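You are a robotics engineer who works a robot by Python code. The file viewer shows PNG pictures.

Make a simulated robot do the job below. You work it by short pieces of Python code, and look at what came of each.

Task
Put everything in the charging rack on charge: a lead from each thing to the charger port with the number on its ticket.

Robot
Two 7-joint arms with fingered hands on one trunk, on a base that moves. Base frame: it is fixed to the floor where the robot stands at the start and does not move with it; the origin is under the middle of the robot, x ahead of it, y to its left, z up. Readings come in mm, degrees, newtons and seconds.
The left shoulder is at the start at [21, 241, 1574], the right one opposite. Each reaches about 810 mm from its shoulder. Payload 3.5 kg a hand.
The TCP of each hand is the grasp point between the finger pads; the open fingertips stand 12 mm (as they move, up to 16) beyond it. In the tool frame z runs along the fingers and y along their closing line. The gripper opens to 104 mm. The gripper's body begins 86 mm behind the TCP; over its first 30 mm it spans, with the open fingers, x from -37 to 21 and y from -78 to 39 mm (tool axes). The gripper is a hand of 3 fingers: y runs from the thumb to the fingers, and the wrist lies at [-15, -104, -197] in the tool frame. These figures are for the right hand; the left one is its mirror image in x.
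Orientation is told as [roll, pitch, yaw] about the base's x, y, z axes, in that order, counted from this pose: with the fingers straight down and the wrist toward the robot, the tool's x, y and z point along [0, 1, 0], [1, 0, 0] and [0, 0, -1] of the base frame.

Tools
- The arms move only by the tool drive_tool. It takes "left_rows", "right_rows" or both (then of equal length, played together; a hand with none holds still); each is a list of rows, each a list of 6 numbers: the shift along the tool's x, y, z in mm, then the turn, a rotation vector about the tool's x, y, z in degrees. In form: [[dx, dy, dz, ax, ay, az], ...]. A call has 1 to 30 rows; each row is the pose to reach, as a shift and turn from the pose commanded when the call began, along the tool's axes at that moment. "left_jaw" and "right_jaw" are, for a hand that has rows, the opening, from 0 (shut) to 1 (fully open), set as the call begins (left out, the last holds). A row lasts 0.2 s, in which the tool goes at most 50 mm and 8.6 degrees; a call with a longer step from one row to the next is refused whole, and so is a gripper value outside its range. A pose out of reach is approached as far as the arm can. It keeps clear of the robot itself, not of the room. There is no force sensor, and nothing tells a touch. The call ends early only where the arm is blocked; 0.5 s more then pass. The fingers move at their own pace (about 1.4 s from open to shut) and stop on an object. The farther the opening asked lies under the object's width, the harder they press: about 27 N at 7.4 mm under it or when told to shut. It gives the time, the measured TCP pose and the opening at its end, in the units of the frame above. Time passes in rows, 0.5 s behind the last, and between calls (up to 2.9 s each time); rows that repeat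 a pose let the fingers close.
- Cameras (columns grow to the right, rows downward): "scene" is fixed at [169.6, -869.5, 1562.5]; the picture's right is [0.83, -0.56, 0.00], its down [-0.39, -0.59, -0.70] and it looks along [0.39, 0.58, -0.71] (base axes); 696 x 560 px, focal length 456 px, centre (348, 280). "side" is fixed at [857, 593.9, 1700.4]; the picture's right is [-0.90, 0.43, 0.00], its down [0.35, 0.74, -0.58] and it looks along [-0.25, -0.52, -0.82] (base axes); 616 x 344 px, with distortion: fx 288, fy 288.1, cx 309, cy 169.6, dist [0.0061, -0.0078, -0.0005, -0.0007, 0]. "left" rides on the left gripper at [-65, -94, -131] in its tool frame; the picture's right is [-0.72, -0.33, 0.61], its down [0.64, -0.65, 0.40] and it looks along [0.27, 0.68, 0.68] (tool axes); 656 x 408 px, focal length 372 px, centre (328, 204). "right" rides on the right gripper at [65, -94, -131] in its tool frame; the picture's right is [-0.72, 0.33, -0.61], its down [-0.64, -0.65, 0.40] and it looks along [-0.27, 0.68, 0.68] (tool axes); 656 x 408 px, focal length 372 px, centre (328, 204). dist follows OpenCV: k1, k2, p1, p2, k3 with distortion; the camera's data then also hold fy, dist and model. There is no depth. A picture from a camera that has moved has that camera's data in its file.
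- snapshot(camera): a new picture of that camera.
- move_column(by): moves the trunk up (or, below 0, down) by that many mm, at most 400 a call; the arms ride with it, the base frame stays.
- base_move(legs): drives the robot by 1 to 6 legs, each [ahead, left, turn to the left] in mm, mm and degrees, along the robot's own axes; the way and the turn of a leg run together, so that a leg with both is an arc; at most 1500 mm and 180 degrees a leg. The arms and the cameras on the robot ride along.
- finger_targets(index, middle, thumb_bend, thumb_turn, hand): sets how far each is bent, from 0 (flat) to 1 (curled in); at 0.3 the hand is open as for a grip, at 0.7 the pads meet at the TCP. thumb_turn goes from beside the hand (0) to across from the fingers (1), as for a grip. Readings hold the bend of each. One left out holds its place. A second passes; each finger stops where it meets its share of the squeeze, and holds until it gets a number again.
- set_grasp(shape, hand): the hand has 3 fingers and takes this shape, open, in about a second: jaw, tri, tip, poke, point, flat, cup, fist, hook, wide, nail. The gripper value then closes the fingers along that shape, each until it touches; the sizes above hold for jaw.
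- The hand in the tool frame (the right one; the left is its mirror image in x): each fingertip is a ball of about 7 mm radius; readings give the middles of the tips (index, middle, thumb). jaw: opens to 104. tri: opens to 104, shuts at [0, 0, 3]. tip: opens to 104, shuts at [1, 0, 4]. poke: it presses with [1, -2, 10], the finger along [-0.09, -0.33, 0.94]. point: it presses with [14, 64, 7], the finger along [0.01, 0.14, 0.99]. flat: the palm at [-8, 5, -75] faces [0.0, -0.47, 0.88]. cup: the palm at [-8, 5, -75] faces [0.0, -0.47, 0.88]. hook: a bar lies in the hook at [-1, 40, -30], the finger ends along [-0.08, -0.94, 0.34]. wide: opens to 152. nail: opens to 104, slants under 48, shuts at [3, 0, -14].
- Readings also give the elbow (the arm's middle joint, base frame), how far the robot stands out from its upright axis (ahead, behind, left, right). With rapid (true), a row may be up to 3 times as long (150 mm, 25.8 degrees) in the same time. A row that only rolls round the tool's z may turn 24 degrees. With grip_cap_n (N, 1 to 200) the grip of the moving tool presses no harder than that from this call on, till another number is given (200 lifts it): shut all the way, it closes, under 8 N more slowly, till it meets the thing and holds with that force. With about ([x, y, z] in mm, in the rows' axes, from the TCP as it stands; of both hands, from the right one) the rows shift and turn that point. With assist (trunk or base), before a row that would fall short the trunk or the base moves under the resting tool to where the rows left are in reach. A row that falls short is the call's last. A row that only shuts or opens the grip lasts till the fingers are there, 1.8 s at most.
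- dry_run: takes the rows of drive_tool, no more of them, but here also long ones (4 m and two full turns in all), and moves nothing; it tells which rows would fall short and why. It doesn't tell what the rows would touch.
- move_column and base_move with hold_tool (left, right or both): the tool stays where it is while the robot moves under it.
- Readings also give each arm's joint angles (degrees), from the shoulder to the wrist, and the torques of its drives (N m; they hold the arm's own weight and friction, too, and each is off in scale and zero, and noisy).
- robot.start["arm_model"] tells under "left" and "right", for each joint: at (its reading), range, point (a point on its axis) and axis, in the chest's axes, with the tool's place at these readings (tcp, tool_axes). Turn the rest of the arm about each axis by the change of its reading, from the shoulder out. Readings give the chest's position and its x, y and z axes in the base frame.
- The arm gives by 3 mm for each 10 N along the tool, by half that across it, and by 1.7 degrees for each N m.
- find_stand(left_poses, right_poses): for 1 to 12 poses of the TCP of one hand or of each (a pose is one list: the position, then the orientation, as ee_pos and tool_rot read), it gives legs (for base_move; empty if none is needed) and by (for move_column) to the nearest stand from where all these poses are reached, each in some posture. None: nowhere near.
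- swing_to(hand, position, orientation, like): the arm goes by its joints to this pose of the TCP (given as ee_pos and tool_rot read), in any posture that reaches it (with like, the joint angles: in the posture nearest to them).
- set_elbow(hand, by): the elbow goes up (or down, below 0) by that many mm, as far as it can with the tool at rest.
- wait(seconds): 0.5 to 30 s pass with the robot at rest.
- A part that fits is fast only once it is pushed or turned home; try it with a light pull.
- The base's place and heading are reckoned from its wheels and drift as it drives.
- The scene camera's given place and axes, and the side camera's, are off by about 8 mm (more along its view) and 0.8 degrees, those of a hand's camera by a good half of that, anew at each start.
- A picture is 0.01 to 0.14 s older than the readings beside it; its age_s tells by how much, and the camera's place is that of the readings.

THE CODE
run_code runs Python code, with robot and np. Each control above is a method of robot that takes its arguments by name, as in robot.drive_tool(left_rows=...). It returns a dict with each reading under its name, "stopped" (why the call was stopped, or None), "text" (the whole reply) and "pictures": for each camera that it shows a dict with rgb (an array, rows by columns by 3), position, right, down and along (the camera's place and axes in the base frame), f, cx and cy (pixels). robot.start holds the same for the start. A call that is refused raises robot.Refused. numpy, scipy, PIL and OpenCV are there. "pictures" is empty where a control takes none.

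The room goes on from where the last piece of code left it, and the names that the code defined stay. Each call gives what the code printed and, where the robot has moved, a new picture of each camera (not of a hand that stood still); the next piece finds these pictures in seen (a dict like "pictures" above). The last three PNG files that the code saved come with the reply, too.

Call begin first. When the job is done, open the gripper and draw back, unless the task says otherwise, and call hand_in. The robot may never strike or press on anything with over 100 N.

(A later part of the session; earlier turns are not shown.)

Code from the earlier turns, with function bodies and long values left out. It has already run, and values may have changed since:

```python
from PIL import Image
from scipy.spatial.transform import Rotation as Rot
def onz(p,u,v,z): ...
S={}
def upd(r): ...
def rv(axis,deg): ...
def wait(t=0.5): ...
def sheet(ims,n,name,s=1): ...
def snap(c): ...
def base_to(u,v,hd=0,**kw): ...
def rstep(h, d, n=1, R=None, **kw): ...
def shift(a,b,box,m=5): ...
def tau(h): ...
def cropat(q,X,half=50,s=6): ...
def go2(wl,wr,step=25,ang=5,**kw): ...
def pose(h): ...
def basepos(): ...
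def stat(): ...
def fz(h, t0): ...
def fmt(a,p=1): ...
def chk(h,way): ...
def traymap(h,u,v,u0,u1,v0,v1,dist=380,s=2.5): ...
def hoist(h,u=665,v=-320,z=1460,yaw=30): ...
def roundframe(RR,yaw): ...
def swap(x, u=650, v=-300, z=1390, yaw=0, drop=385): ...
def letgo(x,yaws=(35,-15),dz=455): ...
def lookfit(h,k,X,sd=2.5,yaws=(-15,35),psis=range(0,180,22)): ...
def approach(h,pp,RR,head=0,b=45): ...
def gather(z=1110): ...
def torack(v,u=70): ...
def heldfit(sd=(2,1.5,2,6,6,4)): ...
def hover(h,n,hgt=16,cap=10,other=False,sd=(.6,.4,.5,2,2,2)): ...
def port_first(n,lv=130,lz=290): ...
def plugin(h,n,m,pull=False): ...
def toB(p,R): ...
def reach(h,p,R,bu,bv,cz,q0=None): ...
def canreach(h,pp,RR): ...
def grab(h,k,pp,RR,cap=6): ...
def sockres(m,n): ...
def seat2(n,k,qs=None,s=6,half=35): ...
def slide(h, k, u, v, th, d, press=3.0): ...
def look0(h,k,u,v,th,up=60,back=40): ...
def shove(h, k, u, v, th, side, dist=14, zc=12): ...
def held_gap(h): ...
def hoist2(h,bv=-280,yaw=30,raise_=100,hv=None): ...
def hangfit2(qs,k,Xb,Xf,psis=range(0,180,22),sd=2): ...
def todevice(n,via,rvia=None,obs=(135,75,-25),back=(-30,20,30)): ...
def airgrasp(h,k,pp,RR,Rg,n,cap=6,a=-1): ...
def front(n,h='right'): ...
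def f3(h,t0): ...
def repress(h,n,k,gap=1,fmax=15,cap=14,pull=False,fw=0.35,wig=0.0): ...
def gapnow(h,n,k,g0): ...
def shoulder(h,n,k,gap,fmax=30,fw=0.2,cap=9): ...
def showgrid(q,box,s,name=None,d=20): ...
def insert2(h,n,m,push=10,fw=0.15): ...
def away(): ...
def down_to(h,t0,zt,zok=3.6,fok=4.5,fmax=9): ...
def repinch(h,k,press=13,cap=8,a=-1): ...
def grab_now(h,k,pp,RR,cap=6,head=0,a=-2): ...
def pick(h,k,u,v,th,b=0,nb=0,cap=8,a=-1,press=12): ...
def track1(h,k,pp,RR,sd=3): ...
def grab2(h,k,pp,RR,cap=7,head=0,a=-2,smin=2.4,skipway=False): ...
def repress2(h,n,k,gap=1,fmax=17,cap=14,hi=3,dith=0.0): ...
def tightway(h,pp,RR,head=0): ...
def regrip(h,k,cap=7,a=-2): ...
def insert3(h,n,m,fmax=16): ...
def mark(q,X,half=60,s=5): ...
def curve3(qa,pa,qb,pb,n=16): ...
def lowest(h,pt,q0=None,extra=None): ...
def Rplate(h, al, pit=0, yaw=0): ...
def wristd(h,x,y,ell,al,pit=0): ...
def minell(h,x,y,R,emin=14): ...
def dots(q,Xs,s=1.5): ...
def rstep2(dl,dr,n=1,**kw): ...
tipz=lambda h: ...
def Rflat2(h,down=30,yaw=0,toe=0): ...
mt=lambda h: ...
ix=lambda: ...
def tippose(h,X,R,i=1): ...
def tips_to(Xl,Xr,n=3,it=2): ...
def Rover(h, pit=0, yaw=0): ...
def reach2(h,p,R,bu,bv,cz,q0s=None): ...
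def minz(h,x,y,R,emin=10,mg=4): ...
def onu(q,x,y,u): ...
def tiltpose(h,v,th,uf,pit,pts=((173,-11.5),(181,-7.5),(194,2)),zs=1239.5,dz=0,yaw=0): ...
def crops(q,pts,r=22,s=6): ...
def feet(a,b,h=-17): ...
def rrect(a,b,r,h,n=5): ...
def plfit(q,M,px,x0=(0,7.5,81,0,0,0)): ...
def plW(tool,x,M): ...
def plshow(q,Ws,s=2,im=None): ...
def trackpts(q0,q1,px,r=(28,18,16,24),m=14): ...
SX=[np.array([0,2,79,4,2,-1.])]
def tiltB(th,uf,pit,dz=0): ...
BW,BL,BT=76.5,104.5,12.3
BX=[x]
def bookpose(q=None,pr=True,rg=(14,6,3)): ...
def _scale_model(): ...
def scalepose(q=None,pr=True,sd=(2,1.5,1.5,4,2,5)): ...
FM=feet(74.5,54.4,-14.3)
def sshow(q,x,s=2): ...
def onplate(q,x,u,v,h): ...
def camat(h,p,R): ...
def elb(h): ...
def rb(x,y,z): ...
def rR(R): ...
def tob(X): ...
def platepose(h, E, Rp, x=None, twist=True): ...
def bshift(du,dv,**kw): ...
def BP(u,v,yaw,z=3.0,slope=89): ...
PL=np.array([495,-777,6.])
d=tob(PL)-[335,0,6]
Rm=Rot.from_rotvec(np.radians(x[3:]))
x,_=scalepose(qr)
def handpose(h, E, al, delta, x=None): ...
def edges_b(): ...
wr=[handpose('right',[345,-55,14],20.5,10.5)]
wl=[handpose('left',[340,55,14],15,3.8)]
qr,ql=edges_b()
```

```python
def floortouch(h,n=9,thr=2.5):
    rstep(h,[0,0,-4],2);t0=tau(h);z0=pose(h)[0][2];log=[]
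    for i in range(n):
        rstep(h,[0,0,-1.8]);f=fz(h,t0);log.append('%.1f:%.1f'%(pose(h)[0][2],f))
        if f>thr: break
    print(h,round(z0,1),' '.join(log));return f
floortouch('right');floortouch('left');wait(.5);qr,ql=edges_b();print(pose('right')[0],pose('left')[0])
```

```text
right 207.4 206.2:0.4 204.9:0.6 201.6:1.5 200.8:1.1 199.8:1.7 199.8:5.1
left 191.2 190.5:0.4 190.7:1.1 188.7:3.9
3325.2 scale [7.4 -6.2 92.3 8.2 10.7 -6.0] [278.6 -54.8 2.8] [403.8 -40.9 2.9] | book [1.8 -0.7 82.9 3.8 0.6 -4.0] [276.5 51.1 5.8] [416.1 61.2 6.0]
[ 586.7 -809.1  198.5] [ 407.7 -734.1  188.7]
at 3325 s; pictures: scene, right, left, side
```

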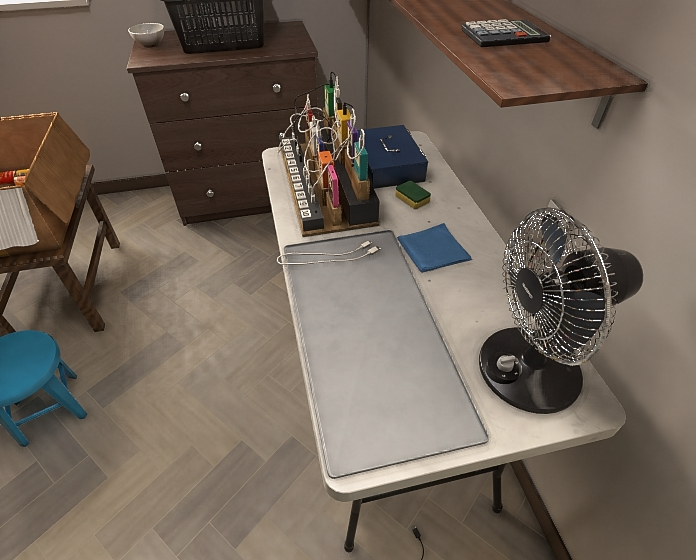

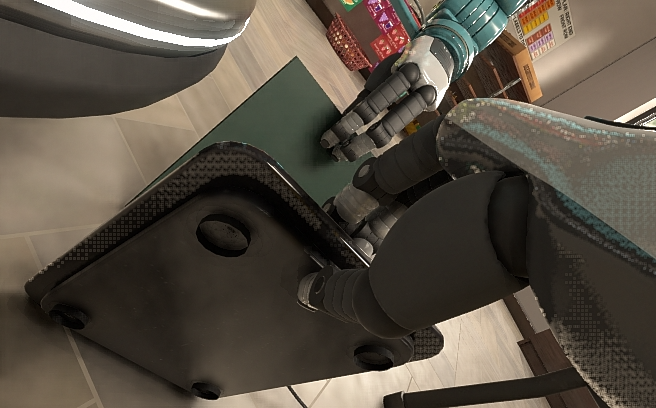

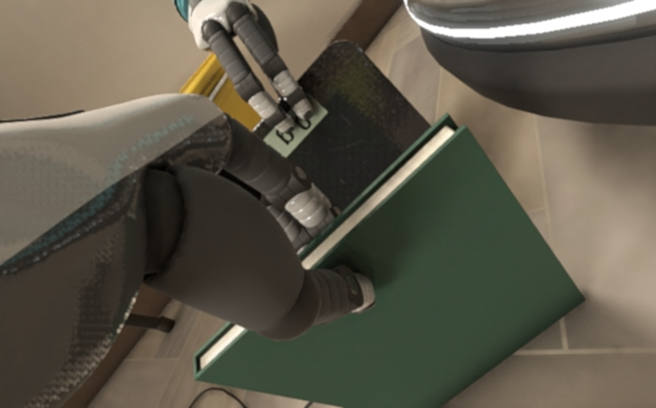

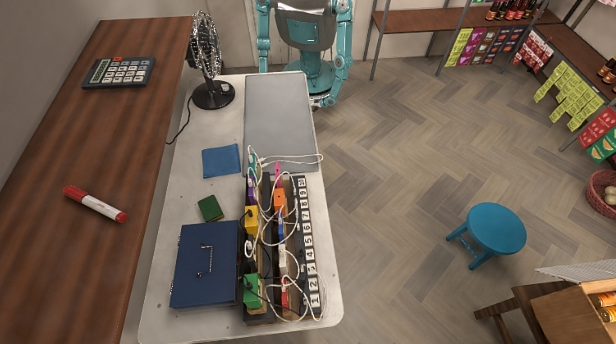

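```python
Pr,Rr_=handpose('right',[343,-6,4.3],20.5,13);Pl,Rl_=handpose('left',[343,6,7.0],12,5);ey=rR(np.eye(3))[:,1]
print(tob(Pr),tob(Pl),tob(pose('right')[0]),tob(pose('left')[0]))
pr0,pl0=pose('right')[0],pose('left')[0]
wr=[(np.r_[pr0[:2],Pr[2]],Rr_),(Pr-ey*22,Rr_)];wl=[(np.r_[pl0[:2],Pl[2]]-ey*8,Rl_),(Pl+ey*12,Rl_)]
chk('right',wr+[(Pr,Rr_)]);chk('left',wl+[(Pl,Rl_)]);go2(wl,wr,step=5,ang=2);wait(.5);qr,ql=edges_b()
rstep2(Pl-pose('left')[0],Pr-pose('right')[0],8);wait(.5);qr,ql=edges_b();print(tob(pose('right')[0]),tob(pose('left')[0]))
```

```text
[333.1 -40.9 202.7] [342.4  33.6 192.3] [336.4 -97.2 198.5] [342.3  96.8 188.7]
3328.4 scale [11.2 -7.9 92.9 9.3 12.6 -2.5] [275.0 -20.7 5.3] [400.8 -13.8 3.1] | book [1.6 -5.6 82.7 7.3 0.6 -2.7] [274.2 21.4 3.6] [414.0 27.5 3.8]
3330.9 scale [8.2 -11.1 92.5 11.1 10.8 3.2] [279.5 -0.1 4.0] [405.3 -6.6 2.2] | book [0.1 -4.5 83.2 6.5 -0.4 -3.6] [269.8 6.7 7.6] [409.5 14.4 4.6]
[333.7 -43.  201.6] [341.7  34.1 192.3]
at 3331 s; pictures: scene, right, left, side
```

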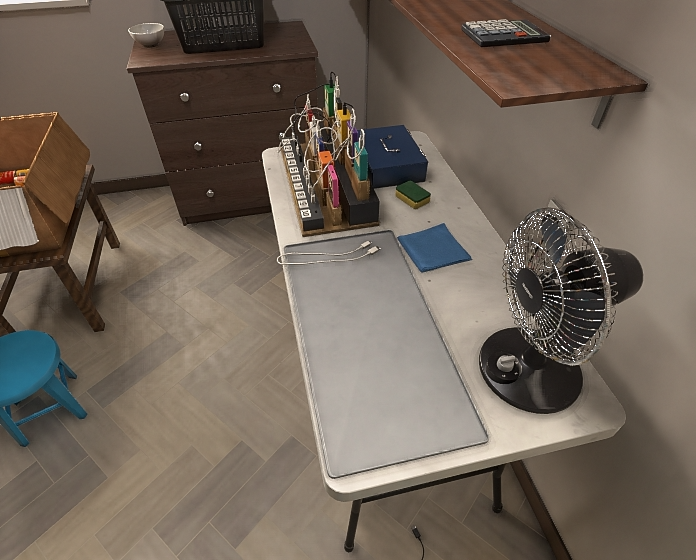

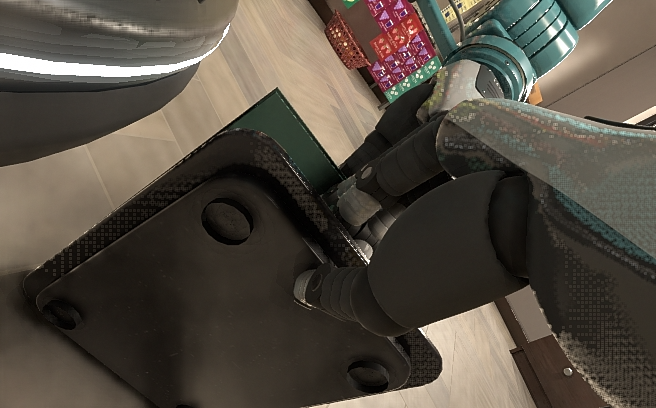

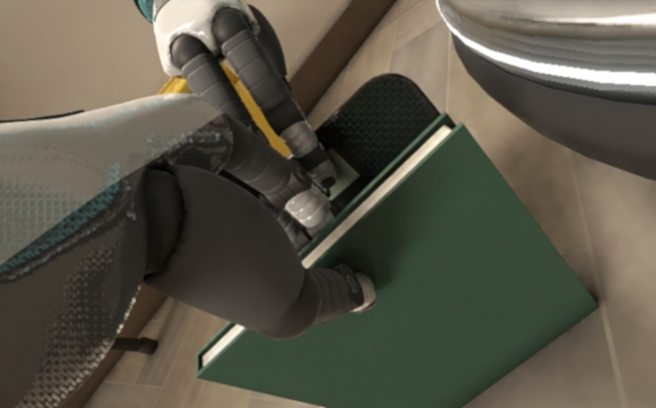

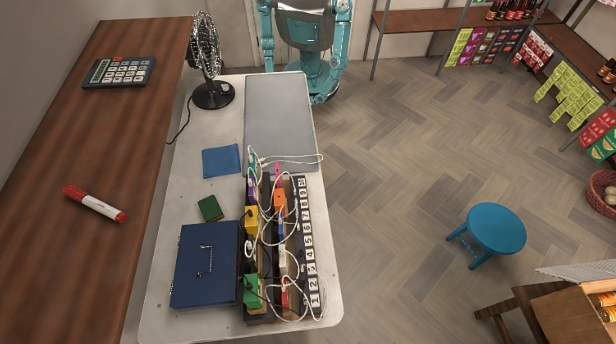

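```python
def roll2(dal_l,dal_r,dl=(0,0,0),dr=(0,0,0),n=4,yl=0,yr=0):
    B=rR(np.eye(3));a={}
    for h,da,d,yw,s in(('left',dal_l,dl,yl,-1),('right',dal_r,dr,yr,1)):
        Ra=pose(h)[1];w=Rot.from_matrix(Ra.T@rv([0,0,1],yw)@rv(B[:,0],s*da)@Ra).as_rotvec()
        a[h+'_rows']=[[float(x) for x in list(Ra.T@B@np.array(d,float)*i/n)+list(np.degrees(w)*i/n)] for i in range(1,n+1)]
    return upd(robot.drive_tool(**a))
roll2(3,3,(0,0,0.8),(0,0,1.5),4,yl=-3);wait(.5);qr,ql=edges_b();o=[Image.fromarray(qr['rgb']),Image.fromarray(ql['rgb'])]
roll2(1.5,1.5,(0,0,30),(0,0,30),8);wait(.5);qr,ql=edges_b();o+=[Image.fromarray(qr['rgb']),Image.fromarray(ql['rgb'])];sheet(o,2,'a.png')
```

```text
3332.8 scale [10.6 -15.0 91.4 14.1 12.7 -0.7] [275.1 -2.8 5.8] [401.0 -0.6 2.6] | book [-1.2 -7.2 83.0 8.4 -1.3 -2.4] [262.7 9.4 10.6] [402.5 7.3 4.8]
3335.5 scale [11.0 -18.3 91.6 15.3 12.5 -2.3] [275.4 -4.8 35.0] [401.3 0.3 32.7] | book [-0.8 -9.1 83.3 9.9 -1.2 -2.9] [264.5 8.2 39.8] [404.4 6.8 34.8]
at 3335 s; pictures: scene, right, left, side, a.png
```

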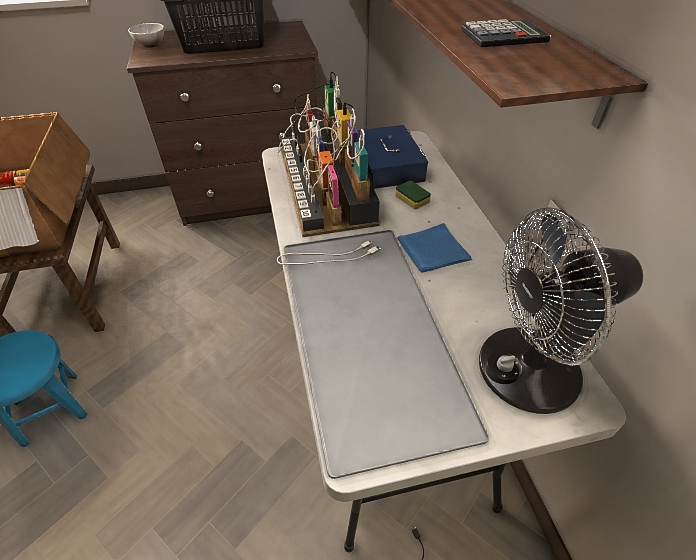

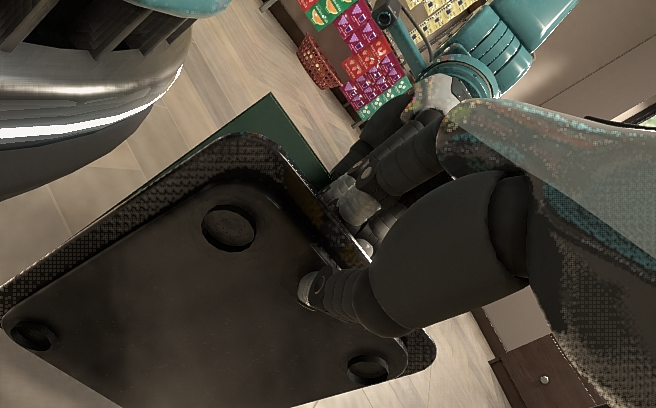

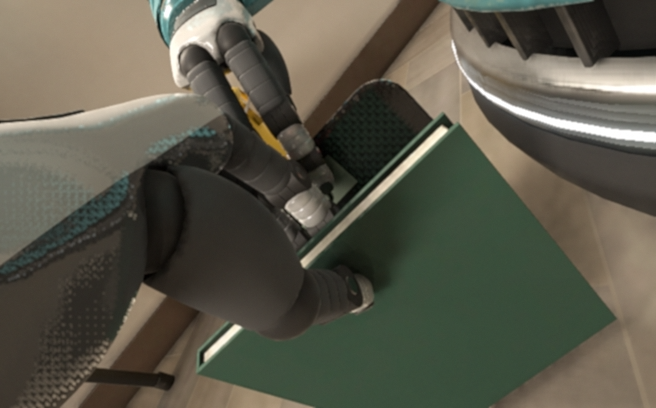

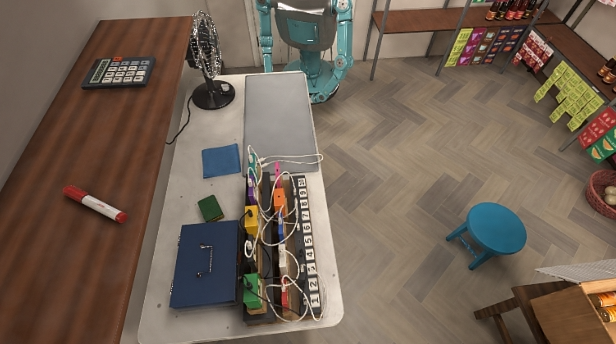

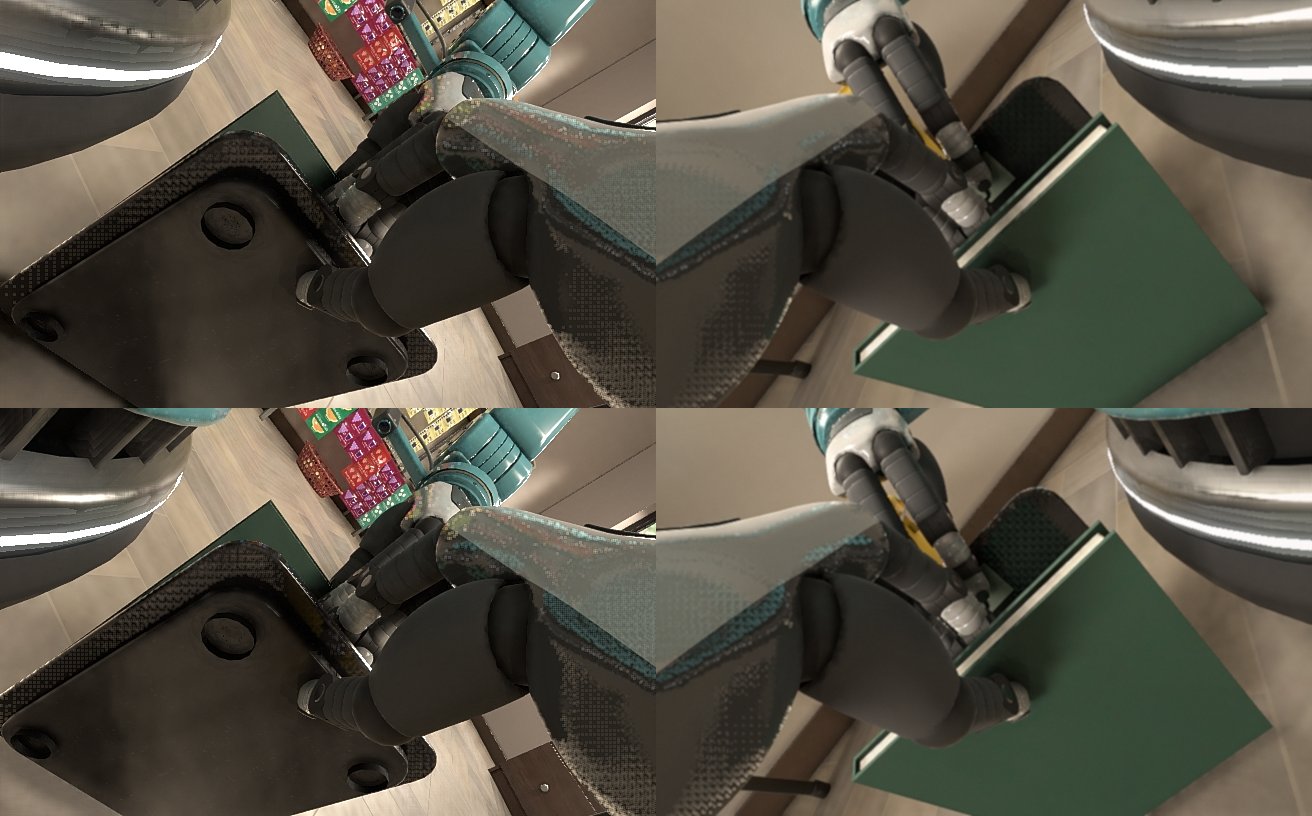

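```python
s0=snap('scene')
roll2(0.5,0.5,(5,0,170),(5,0,170),17);wait(.5);qr,ql=edges_b();s1=snap('scene');stat()
sheet([showgrid(s0,(340,460,500,560),4),showgrid(s1,(340,460,500,560),4)],2,'a.png')
```

```text
3339.9 scale [13.1 -18.1 91.9 15.2 12.7 -1.0] [279.8 -1.5 205.6] [405.8 0.6 203.2] | book [-1.5 -9.9 82.9 10.2 -1.5 -2.1] [269.1 10.1 208.4] [408.9 6.8 203.4]
base [  375.5 -1088.4] 69.0 chest [ 436.1 -931.5  908.6] t 3339.9
left [ 466.5 -753.3  391.8] rpy [ -0. -17. -24.] open 4.9 q [  78   39 -119  106   22   -2   13] elb [ 125. -597.  727.]
right [ 537.  -786.4  403.7] rpy [-12. -25. 160.] open 7.2 q [  5  27 -29 108  77 -44 -96] elb [  753. -1126.   639.]
at 3341 s; pictures: scene, right, left, side, a.png
```

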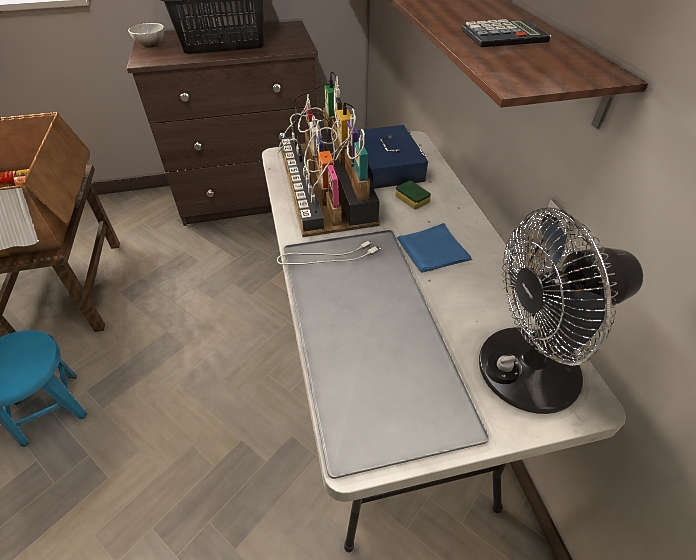

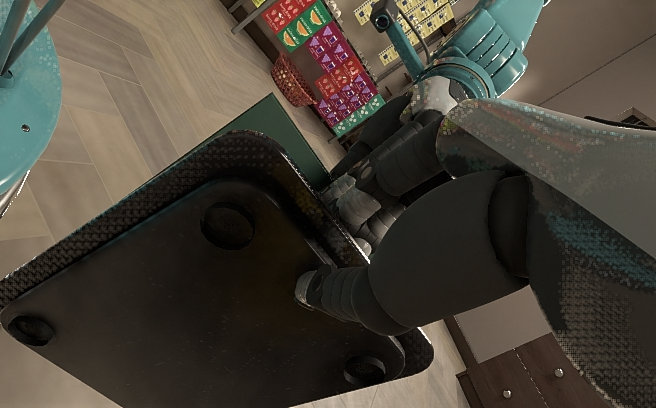

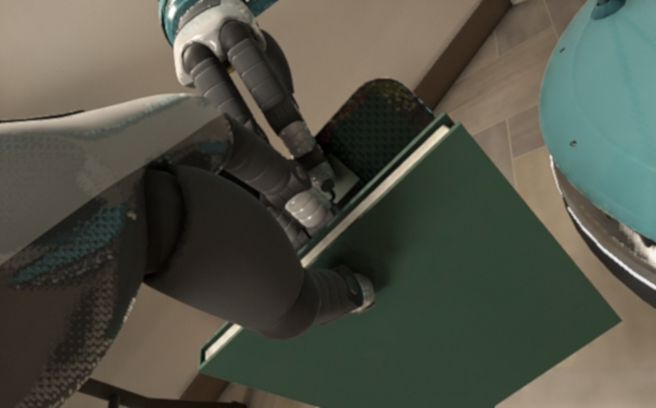

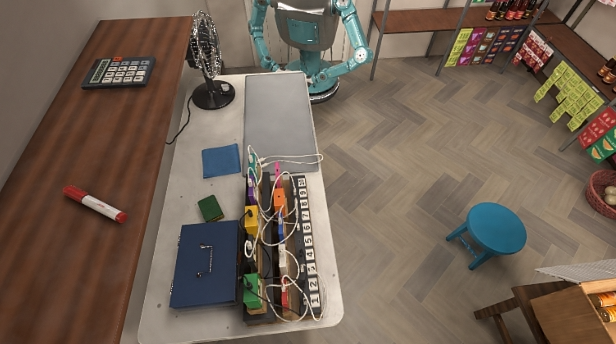

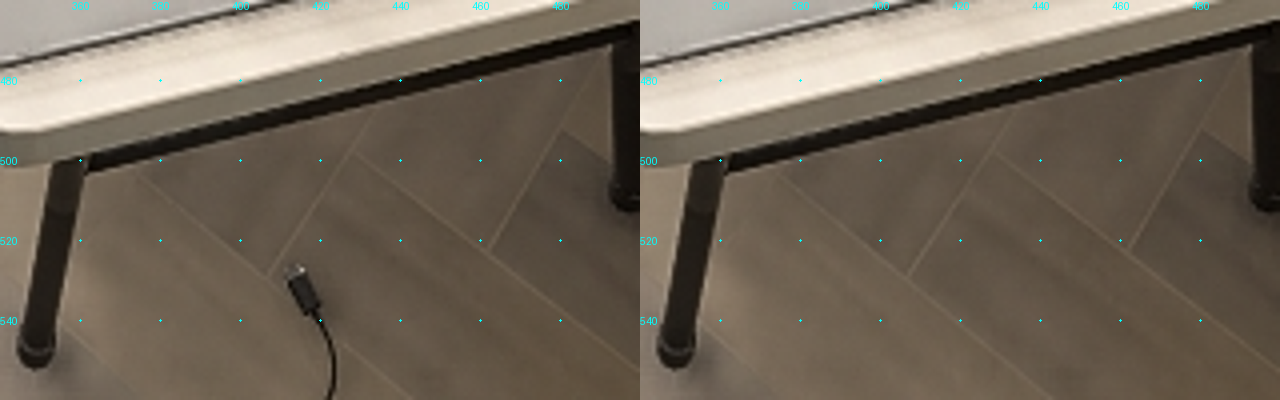

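```python
upd(robot.move_column(by=400));qr,ql=edges_b();print(fmt(elb('left'),0),fmt(elb('right'),0))
upd(robot.move_column(by=300));qr,ql=edges_b();stat()
s1=snap('side');showgrid(s1,(200,0,400,130),5,'a.png')
```

```text
3346.6 scale [14.5 -17.8 91.9 14.5 13.4 0.4] [274.1 3.6 605.6] [400.0 4.0 600.3] | book [-2.2 -10.8 83.4 11.0 -1.5 -2.6] [268.1 10.6 607.8] [408.0 8.6 602.5]
[161 -694 1174] [729 -1132 1027]
3352.3 scale [12.7 -17.7 92.4 14.4 12.8 0.4] [277.4 3.2 905.4] [403.3 2.9 901.2] | book [-2.1 -10.7 84.5 11.2 -1.3 -3.5] [269.8 8.3 906.8] [409.8 8.6 902.0]
base [  375.5 -1088.4] 69.0 chest [  375.5 -1090.2  1605.9] t 3352.3
left [ 468.4 -753.1 1092.2] rpy [  0. -17. -24.] open 5.0 q [  63   24 -124   73    1   24   52] elb [ 153. -717. 1464.]
right [ 536.1 -787.6 1102.3] rpy [-11. -25. 160.] open 7.4 q [  6  20 -30  82  86 -54 -97] elb [  707. -1138.  1321.]
at 3353 s; pictures: scene, right, left, side, a.png
```

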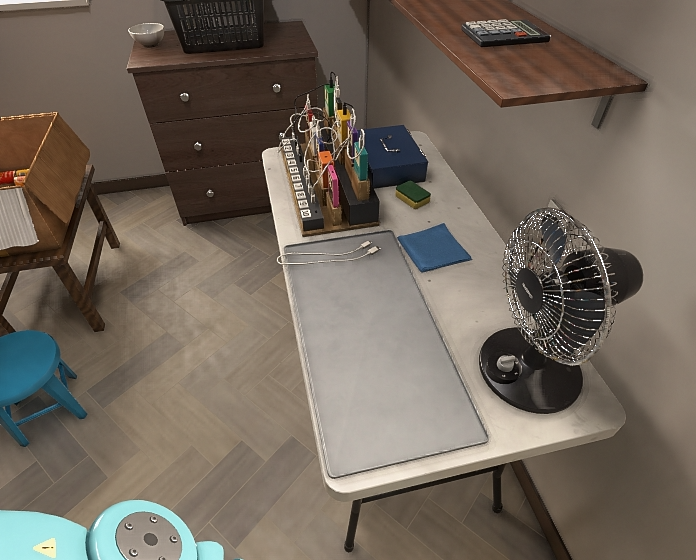

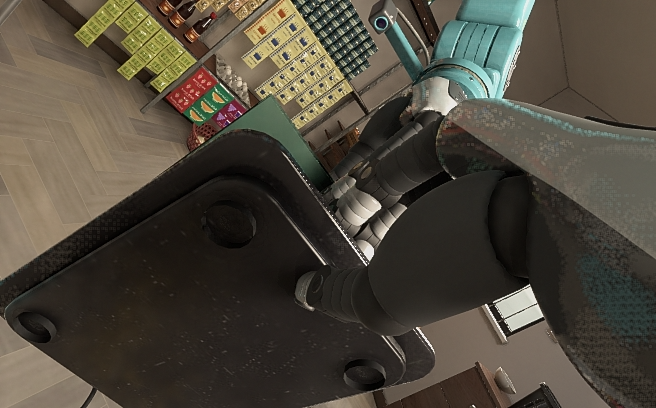

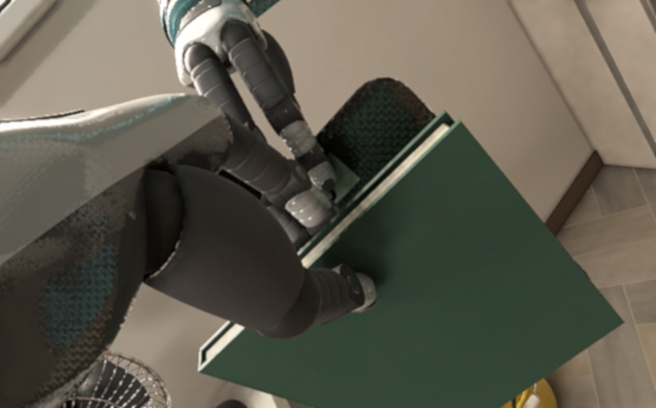

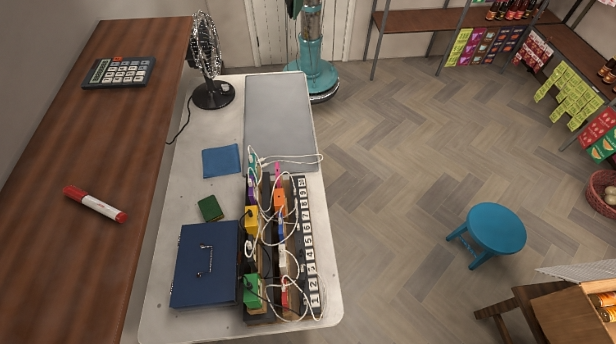

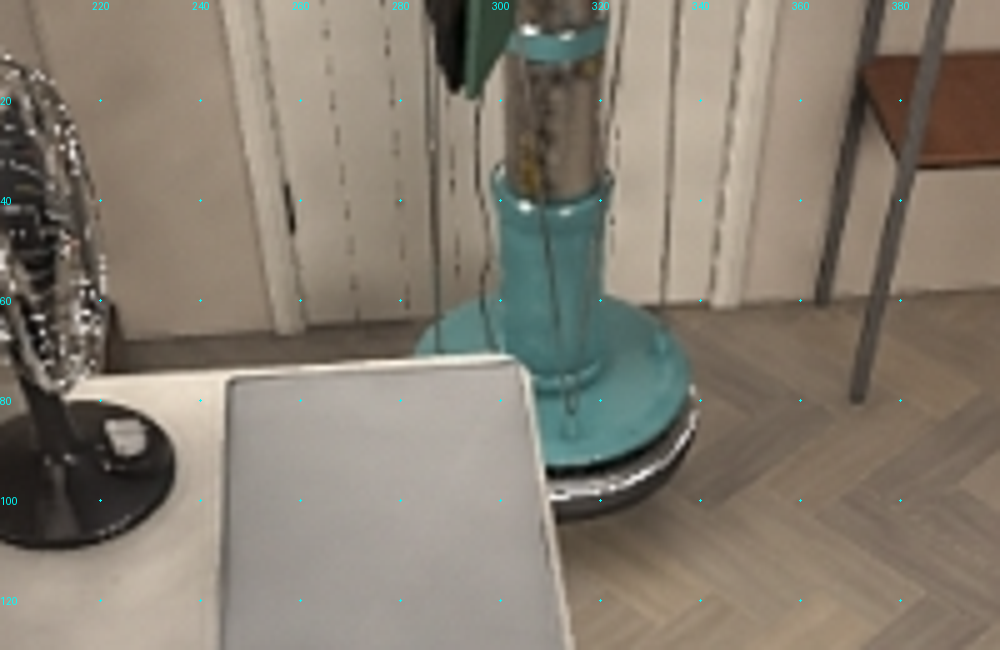

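```python
def both_shift(d,n,check=True):
    d=np.array(d,float)
    if check:
        for h in('left','right'): chk(h,[(pose(h)[0]+d*t,pose(h)[1]) for t in(.25,.5,.75,1)])
    return rstep2(d,d,n)
B=rR(np.eye(3));print(S['trunk travel left (down, up)'])
upd(robot.move_column(by=45))
both_shift(B@[60,0,180],18);qr,ql=edges_b();print(fmt(elb('left'),0),fmt(elb('right'),0),S['left_joint angles'],S['right_joint angles'])
both_shift(B@[20,0,170],17);qr,ql=edges_b();stat()
```

```text
[-701.0, 53.0]
3358.6 scale [12.5 -17.5 93.5 14.9 12.7 0.8] [339.3 4.2 1130.4] [465.2 3.0 1126.3] | book [-1.9 -10.7 84.6 11.3 -1.2 -3.9] [331.6 9.8 1132.6] [471.5 11.2 1127.6]
[135 -685 1642] [752 -1086 1397] [91.9, 29.2, -128.2, 89.9, -5.6, 27.1, 77.3] [20.1, 23.8, -27.5, 102.4, 79.4, -65.6, -63.8]
3364.2 scale [11.3 -17.8 93.8 15.3 11.8 1.0] [362.2 2.1 1298.6] [488.2 -0.3 1296.2] | book [-1.4 -10.7 84.5 11.0 -0.9 -6.3] [351.4 5.0 1303.4] [491.1 12.3 1297.8]
base [  375.5 -1088.4] 69.0 chest [  376.3 -1090.1  1651.5] t 3364.2
left [ 496.8 -677.4 1488.4] rpy [ -0. -17. -24.] open 5.2 q [ 117   30 -130   95   -3   37   94] elb [ 123. -703. 1756.]
right [ 566.  -711.9 1497.9] rpy [-11. -25. 160.] open 7.6 q [ 41  24 -24 110  83 -78 -40] elb [  786. -1007.  1459.]
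at 3365 s; pictures: scene, right, left, side
```

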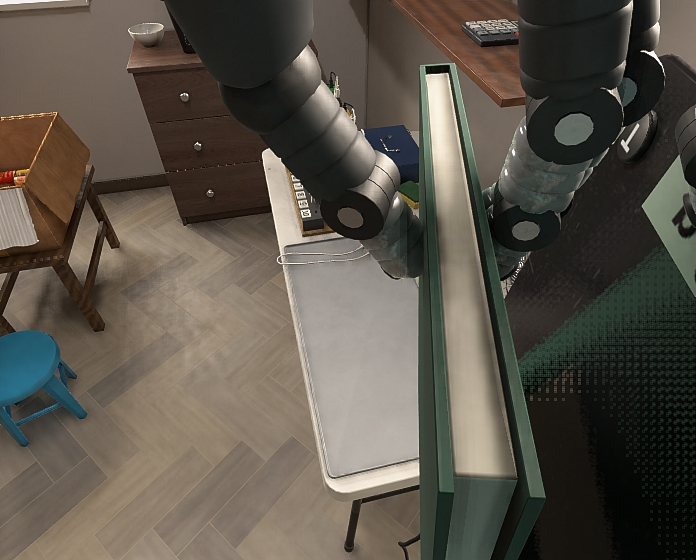

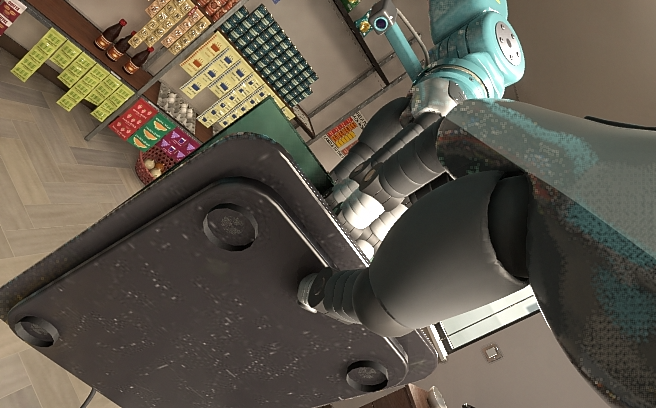

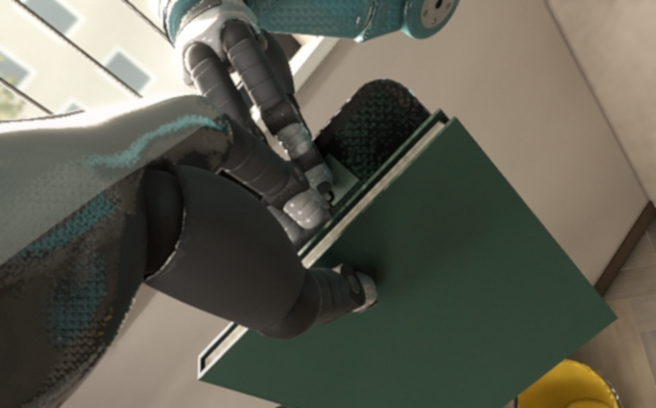

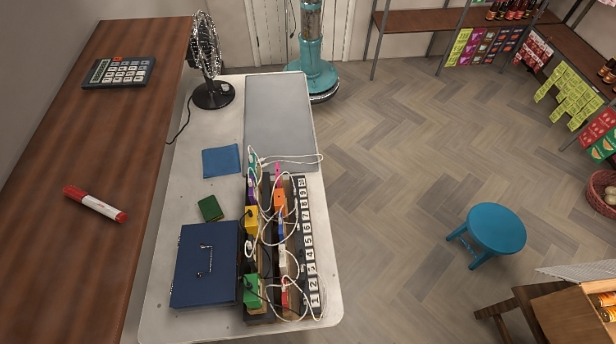

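```python
both_shift([0,0,45],5)
base_to(478,-735,69.0);wait(.5);sc=snap('scene');sd_=snap('side');print(basepos(),pose('left')[0])
upd(robot.base_move(legs=[[0,505,-69]]));wait(.5);qr,ql=edges_b();stat()
sheet([Image.fromarray(sc['rgb']),Image.fromarray(sd_['rgb'])],2,'a.png')
```

```text
(array([ 474.5, -749.2]), 68.91711911946743) [ 595.4 -337.3 1532.6]
3380.7 scale [10.7 -17.4 93.5 15.1 13.4 0.5] [361.2 -0.2 1347.5] [487.1 -1.0 1341.1] | book [-0.0 -12.0 83.4 12.3 -1.4 -1.8] [355.1 9.1 1346.7] [494.9 4.5 1341.6]
base [ 204.8 -360. ] -0.1 chest [ 207.5 -361.5 1651.5] t 3380.7
left [ 635.4 -331.4 1531.3] rpy [ -0. -17. -93.] open 5.2 q [ 122   30 -130   94   -2   41   98] elb [ 467.    8. 1783.]
right [ 627.1 -406.1 1543.9] rpy [-11. -25.  91.] open 7.5 q [ 47  22 -23 109  84 -82 -34] elb [ 452. -707. 1479.]
at 3382 s; pictures: scene, right, left, side, a.png
```

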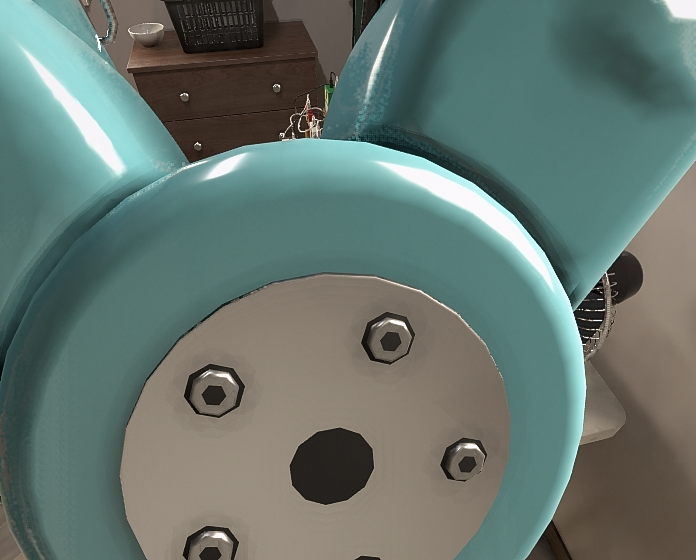

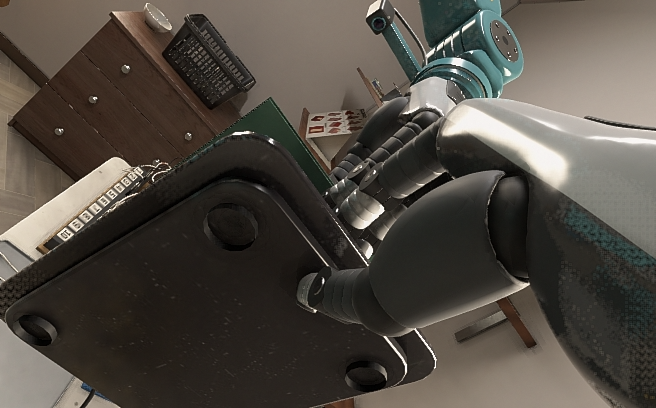

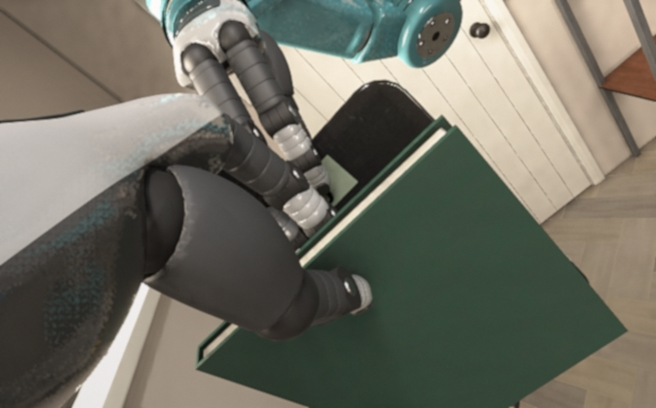

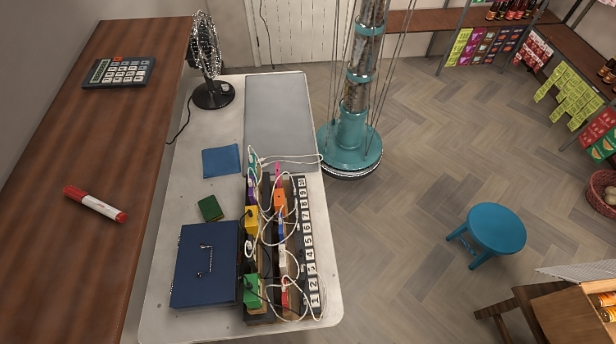

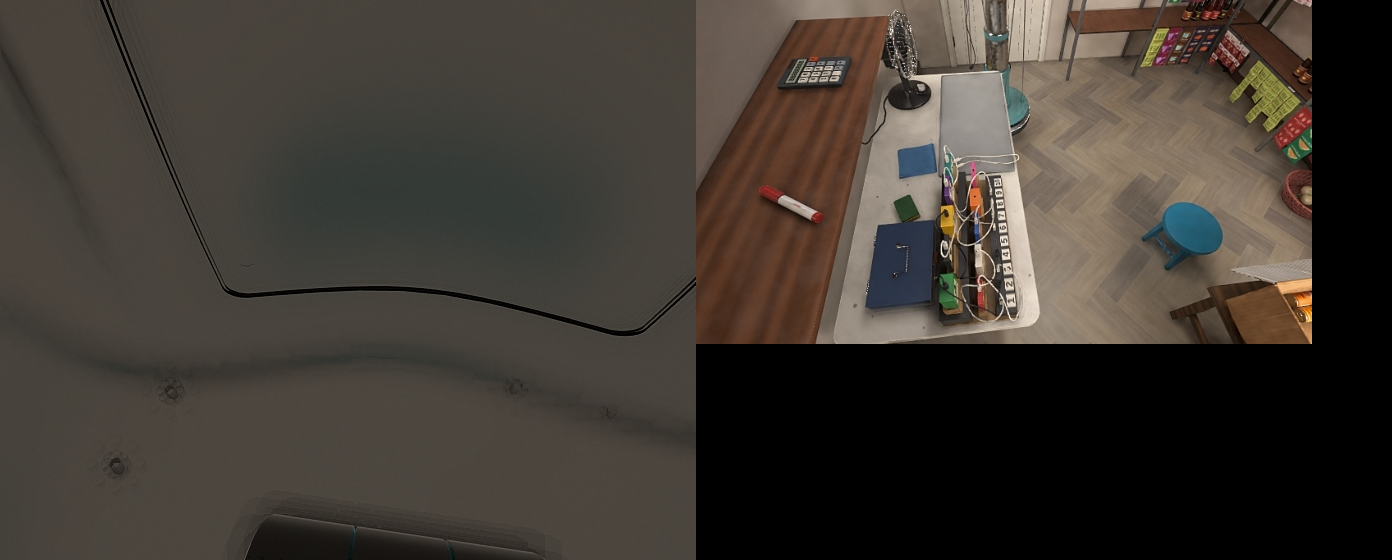

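```python
bshift(-10,335);wait(1);o=[showgrid(snap('side'),(200,20,360,180),3)]
both_shift([0,0,-70],7);wait(.5);o.append(showgrid(snap('side'),(200,20,360,180),3))
both_shift([0,-40,-50],6);both_shift([0,-80,-240],24);wait(.5);o.append(showgrid(snap('side'),(200,20,360,180),3));qr,ql=edges_b();stat();sheet(o,3,'a.png')
```

```text
3397.5 scale [11.1 -18.5 93.2 15.7 14.4 -0.3] [357.8 -122.7 987.9] [483.5 -121.0 980.1] | book [0.0 -11.1 83.1 11.1 -1.5 -1.9] [354.7 -110.4 989.8] [494.5 -114.1 984.6]
base [196.3 -34.6] -0.1 chest [ 195.8  -36.2 1650.9] t 3397.5
left [ 626.1 -122.3 1173.7] rpy [ -0. -17. -93.] open 4.9 q [  63   -2 -120   39   -6   38   71] elb [ 478.  171. 1503.]
right [ 617.  -199.1 1184.2] rpy [-11. -25.  91.] open 7.2 q [  18   24  -18   66   94  -72 -105] elb [ 327. -390. 1397.]
at 3398 s; pictures: scene, right, left, side, a.png
```

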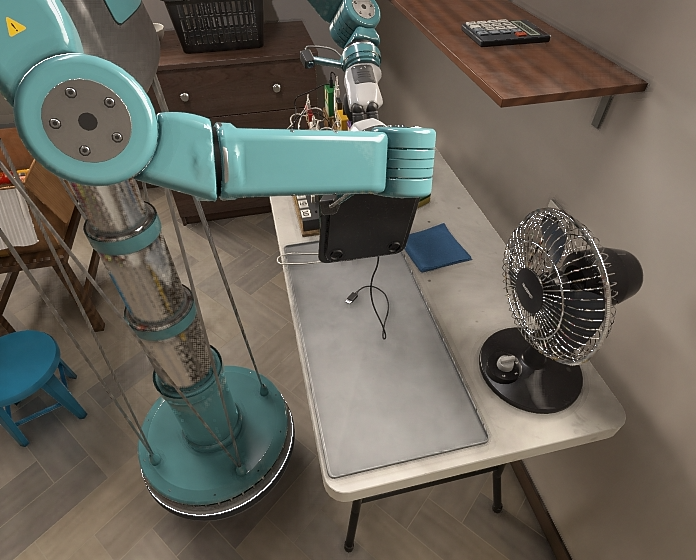

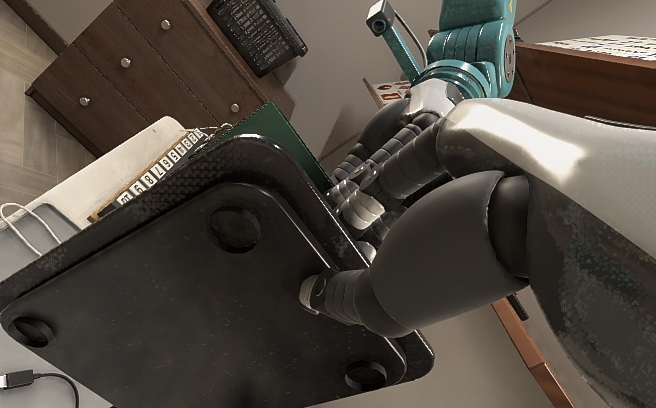

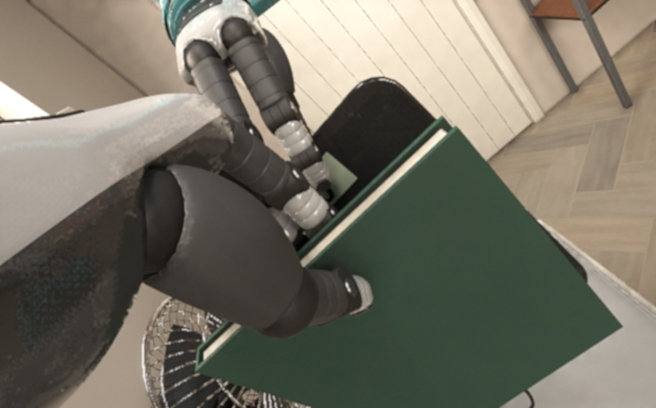

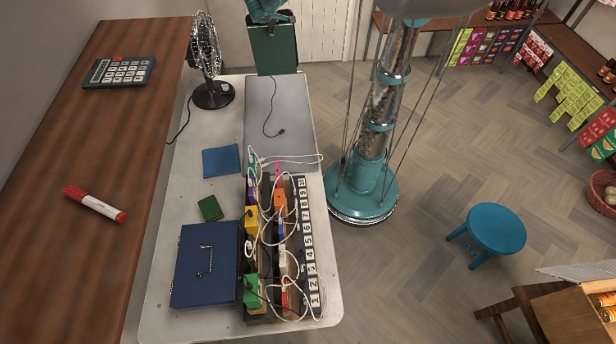

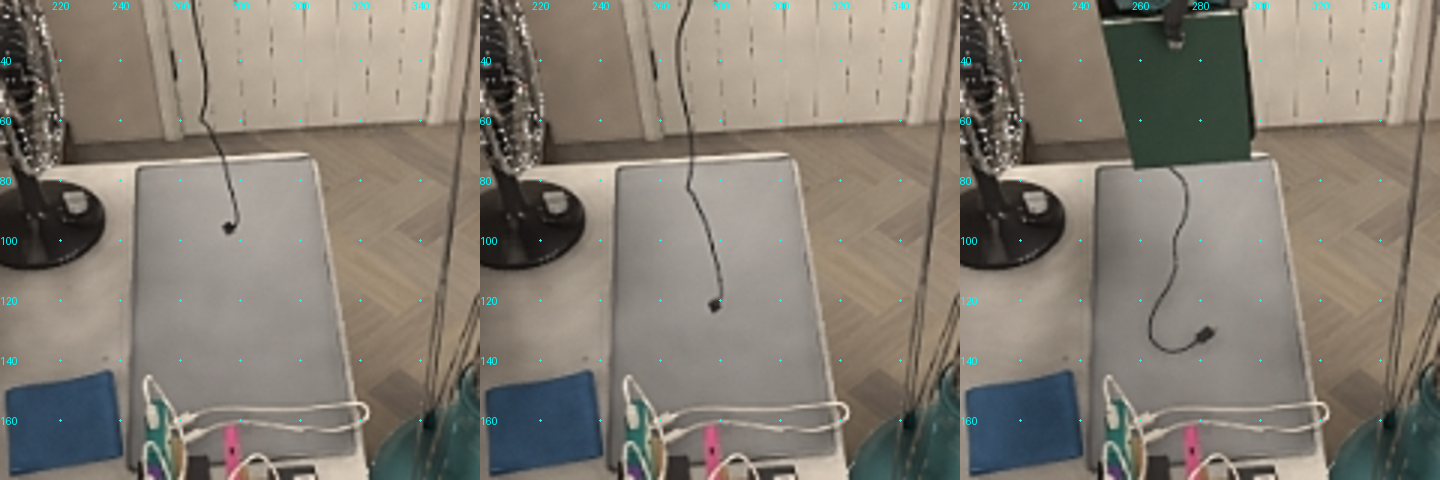

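```python
bshift(0,-130);wait(.5);o=[showgrid(snap('side'),(200,20,360,180),3)]
bshift(0,-80);wait(.5);o.append(showgrid(snap('side'),(200,20,360,180),3));sheet(o,2,'a.png');qr,ql=edges_b();print(pose('left')[0])
```

```text
3402.4 scale [11.3 -17.1 93.3 14.6 14.4 0.3] [356.3 -120.2 988.6] [482.0 -119.8 980.2] | book [-0.2 -8.1 83.2 8.9 -1.5 -2.6] [354.3 -119.1 991.2] [494.2 -121.8 985.6]
[ 626.6 -328.  1173.5]
at 3403 s; pictures: scene, right, left, side, a.png
```

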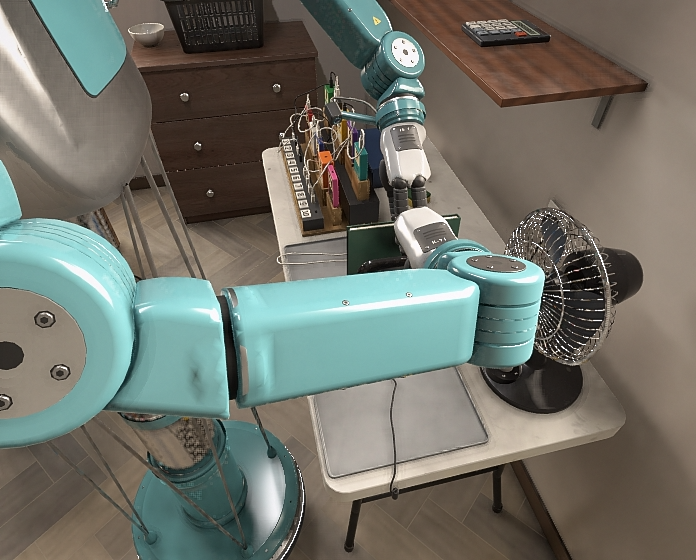

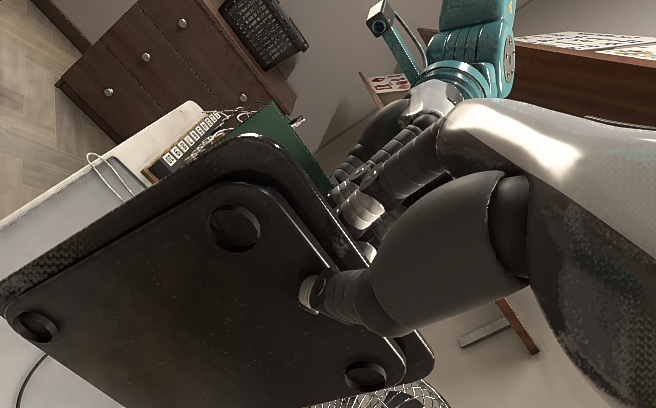

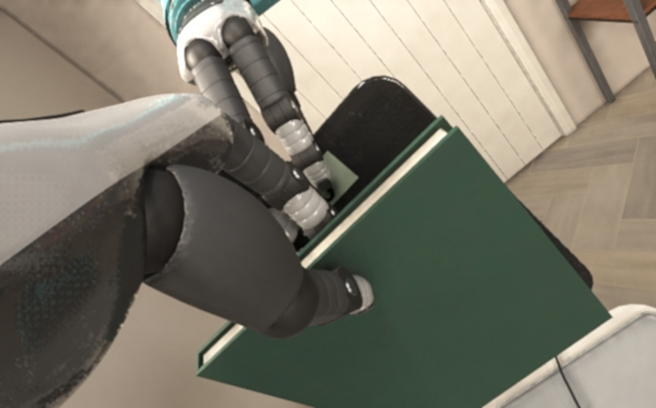

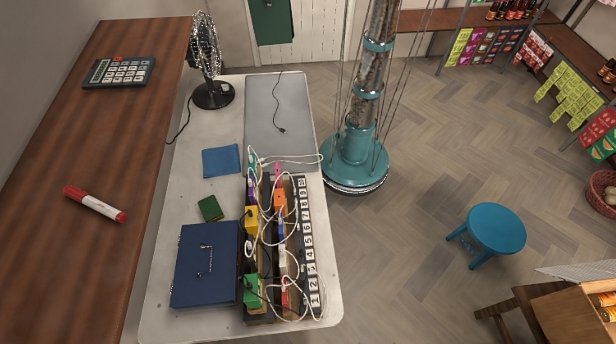

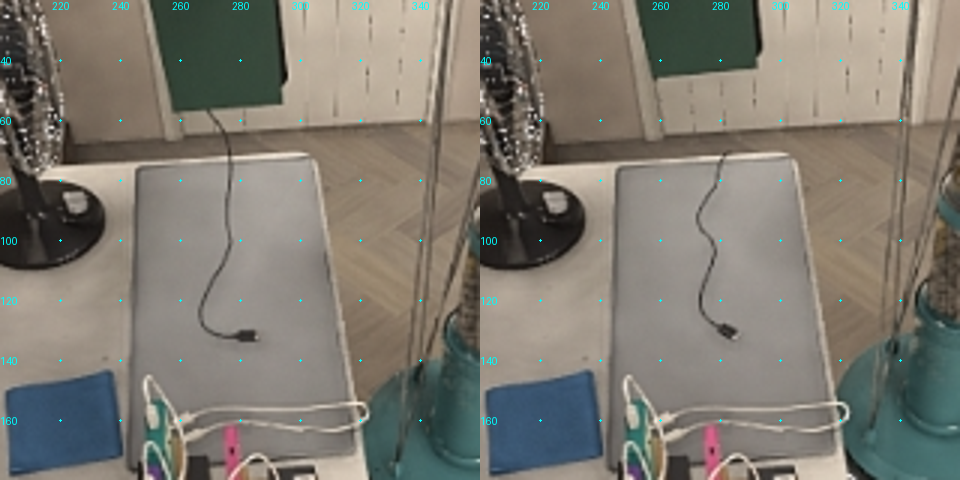

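```python
s0=snap('side');c0=snap('scene')
roll2(0,6,(0,70,0),(0,-20,0),8);wait(3);s1=snap('side');c1=snap('scene');print(shift(s0,s1,(272,120,292,138),4),shift(c0,c1,(385,480,405,505),4))
sheet([showgrid(c0,(340,420,460,520),5),showgrid(c1,(340,420,460,520),5)],2,'a.png');qr,ql=edges_b()
```

```text
[ 0. -0.  1.] [-0.1 -0.   1. ]
3408.2 scale [15.5 -14.7 93.7 13.5 16.0 3.6] [350.5 -112.3 999.3] [475.7 -116.1 985.5] | book [0.6 -6.0 84.0 7.8 -1.2 -0.2] [355.0 -51.8 990.7] [494.7 -59.9 987.3]
at 3408 s; pictures: scene, right, left, side, a.png
```

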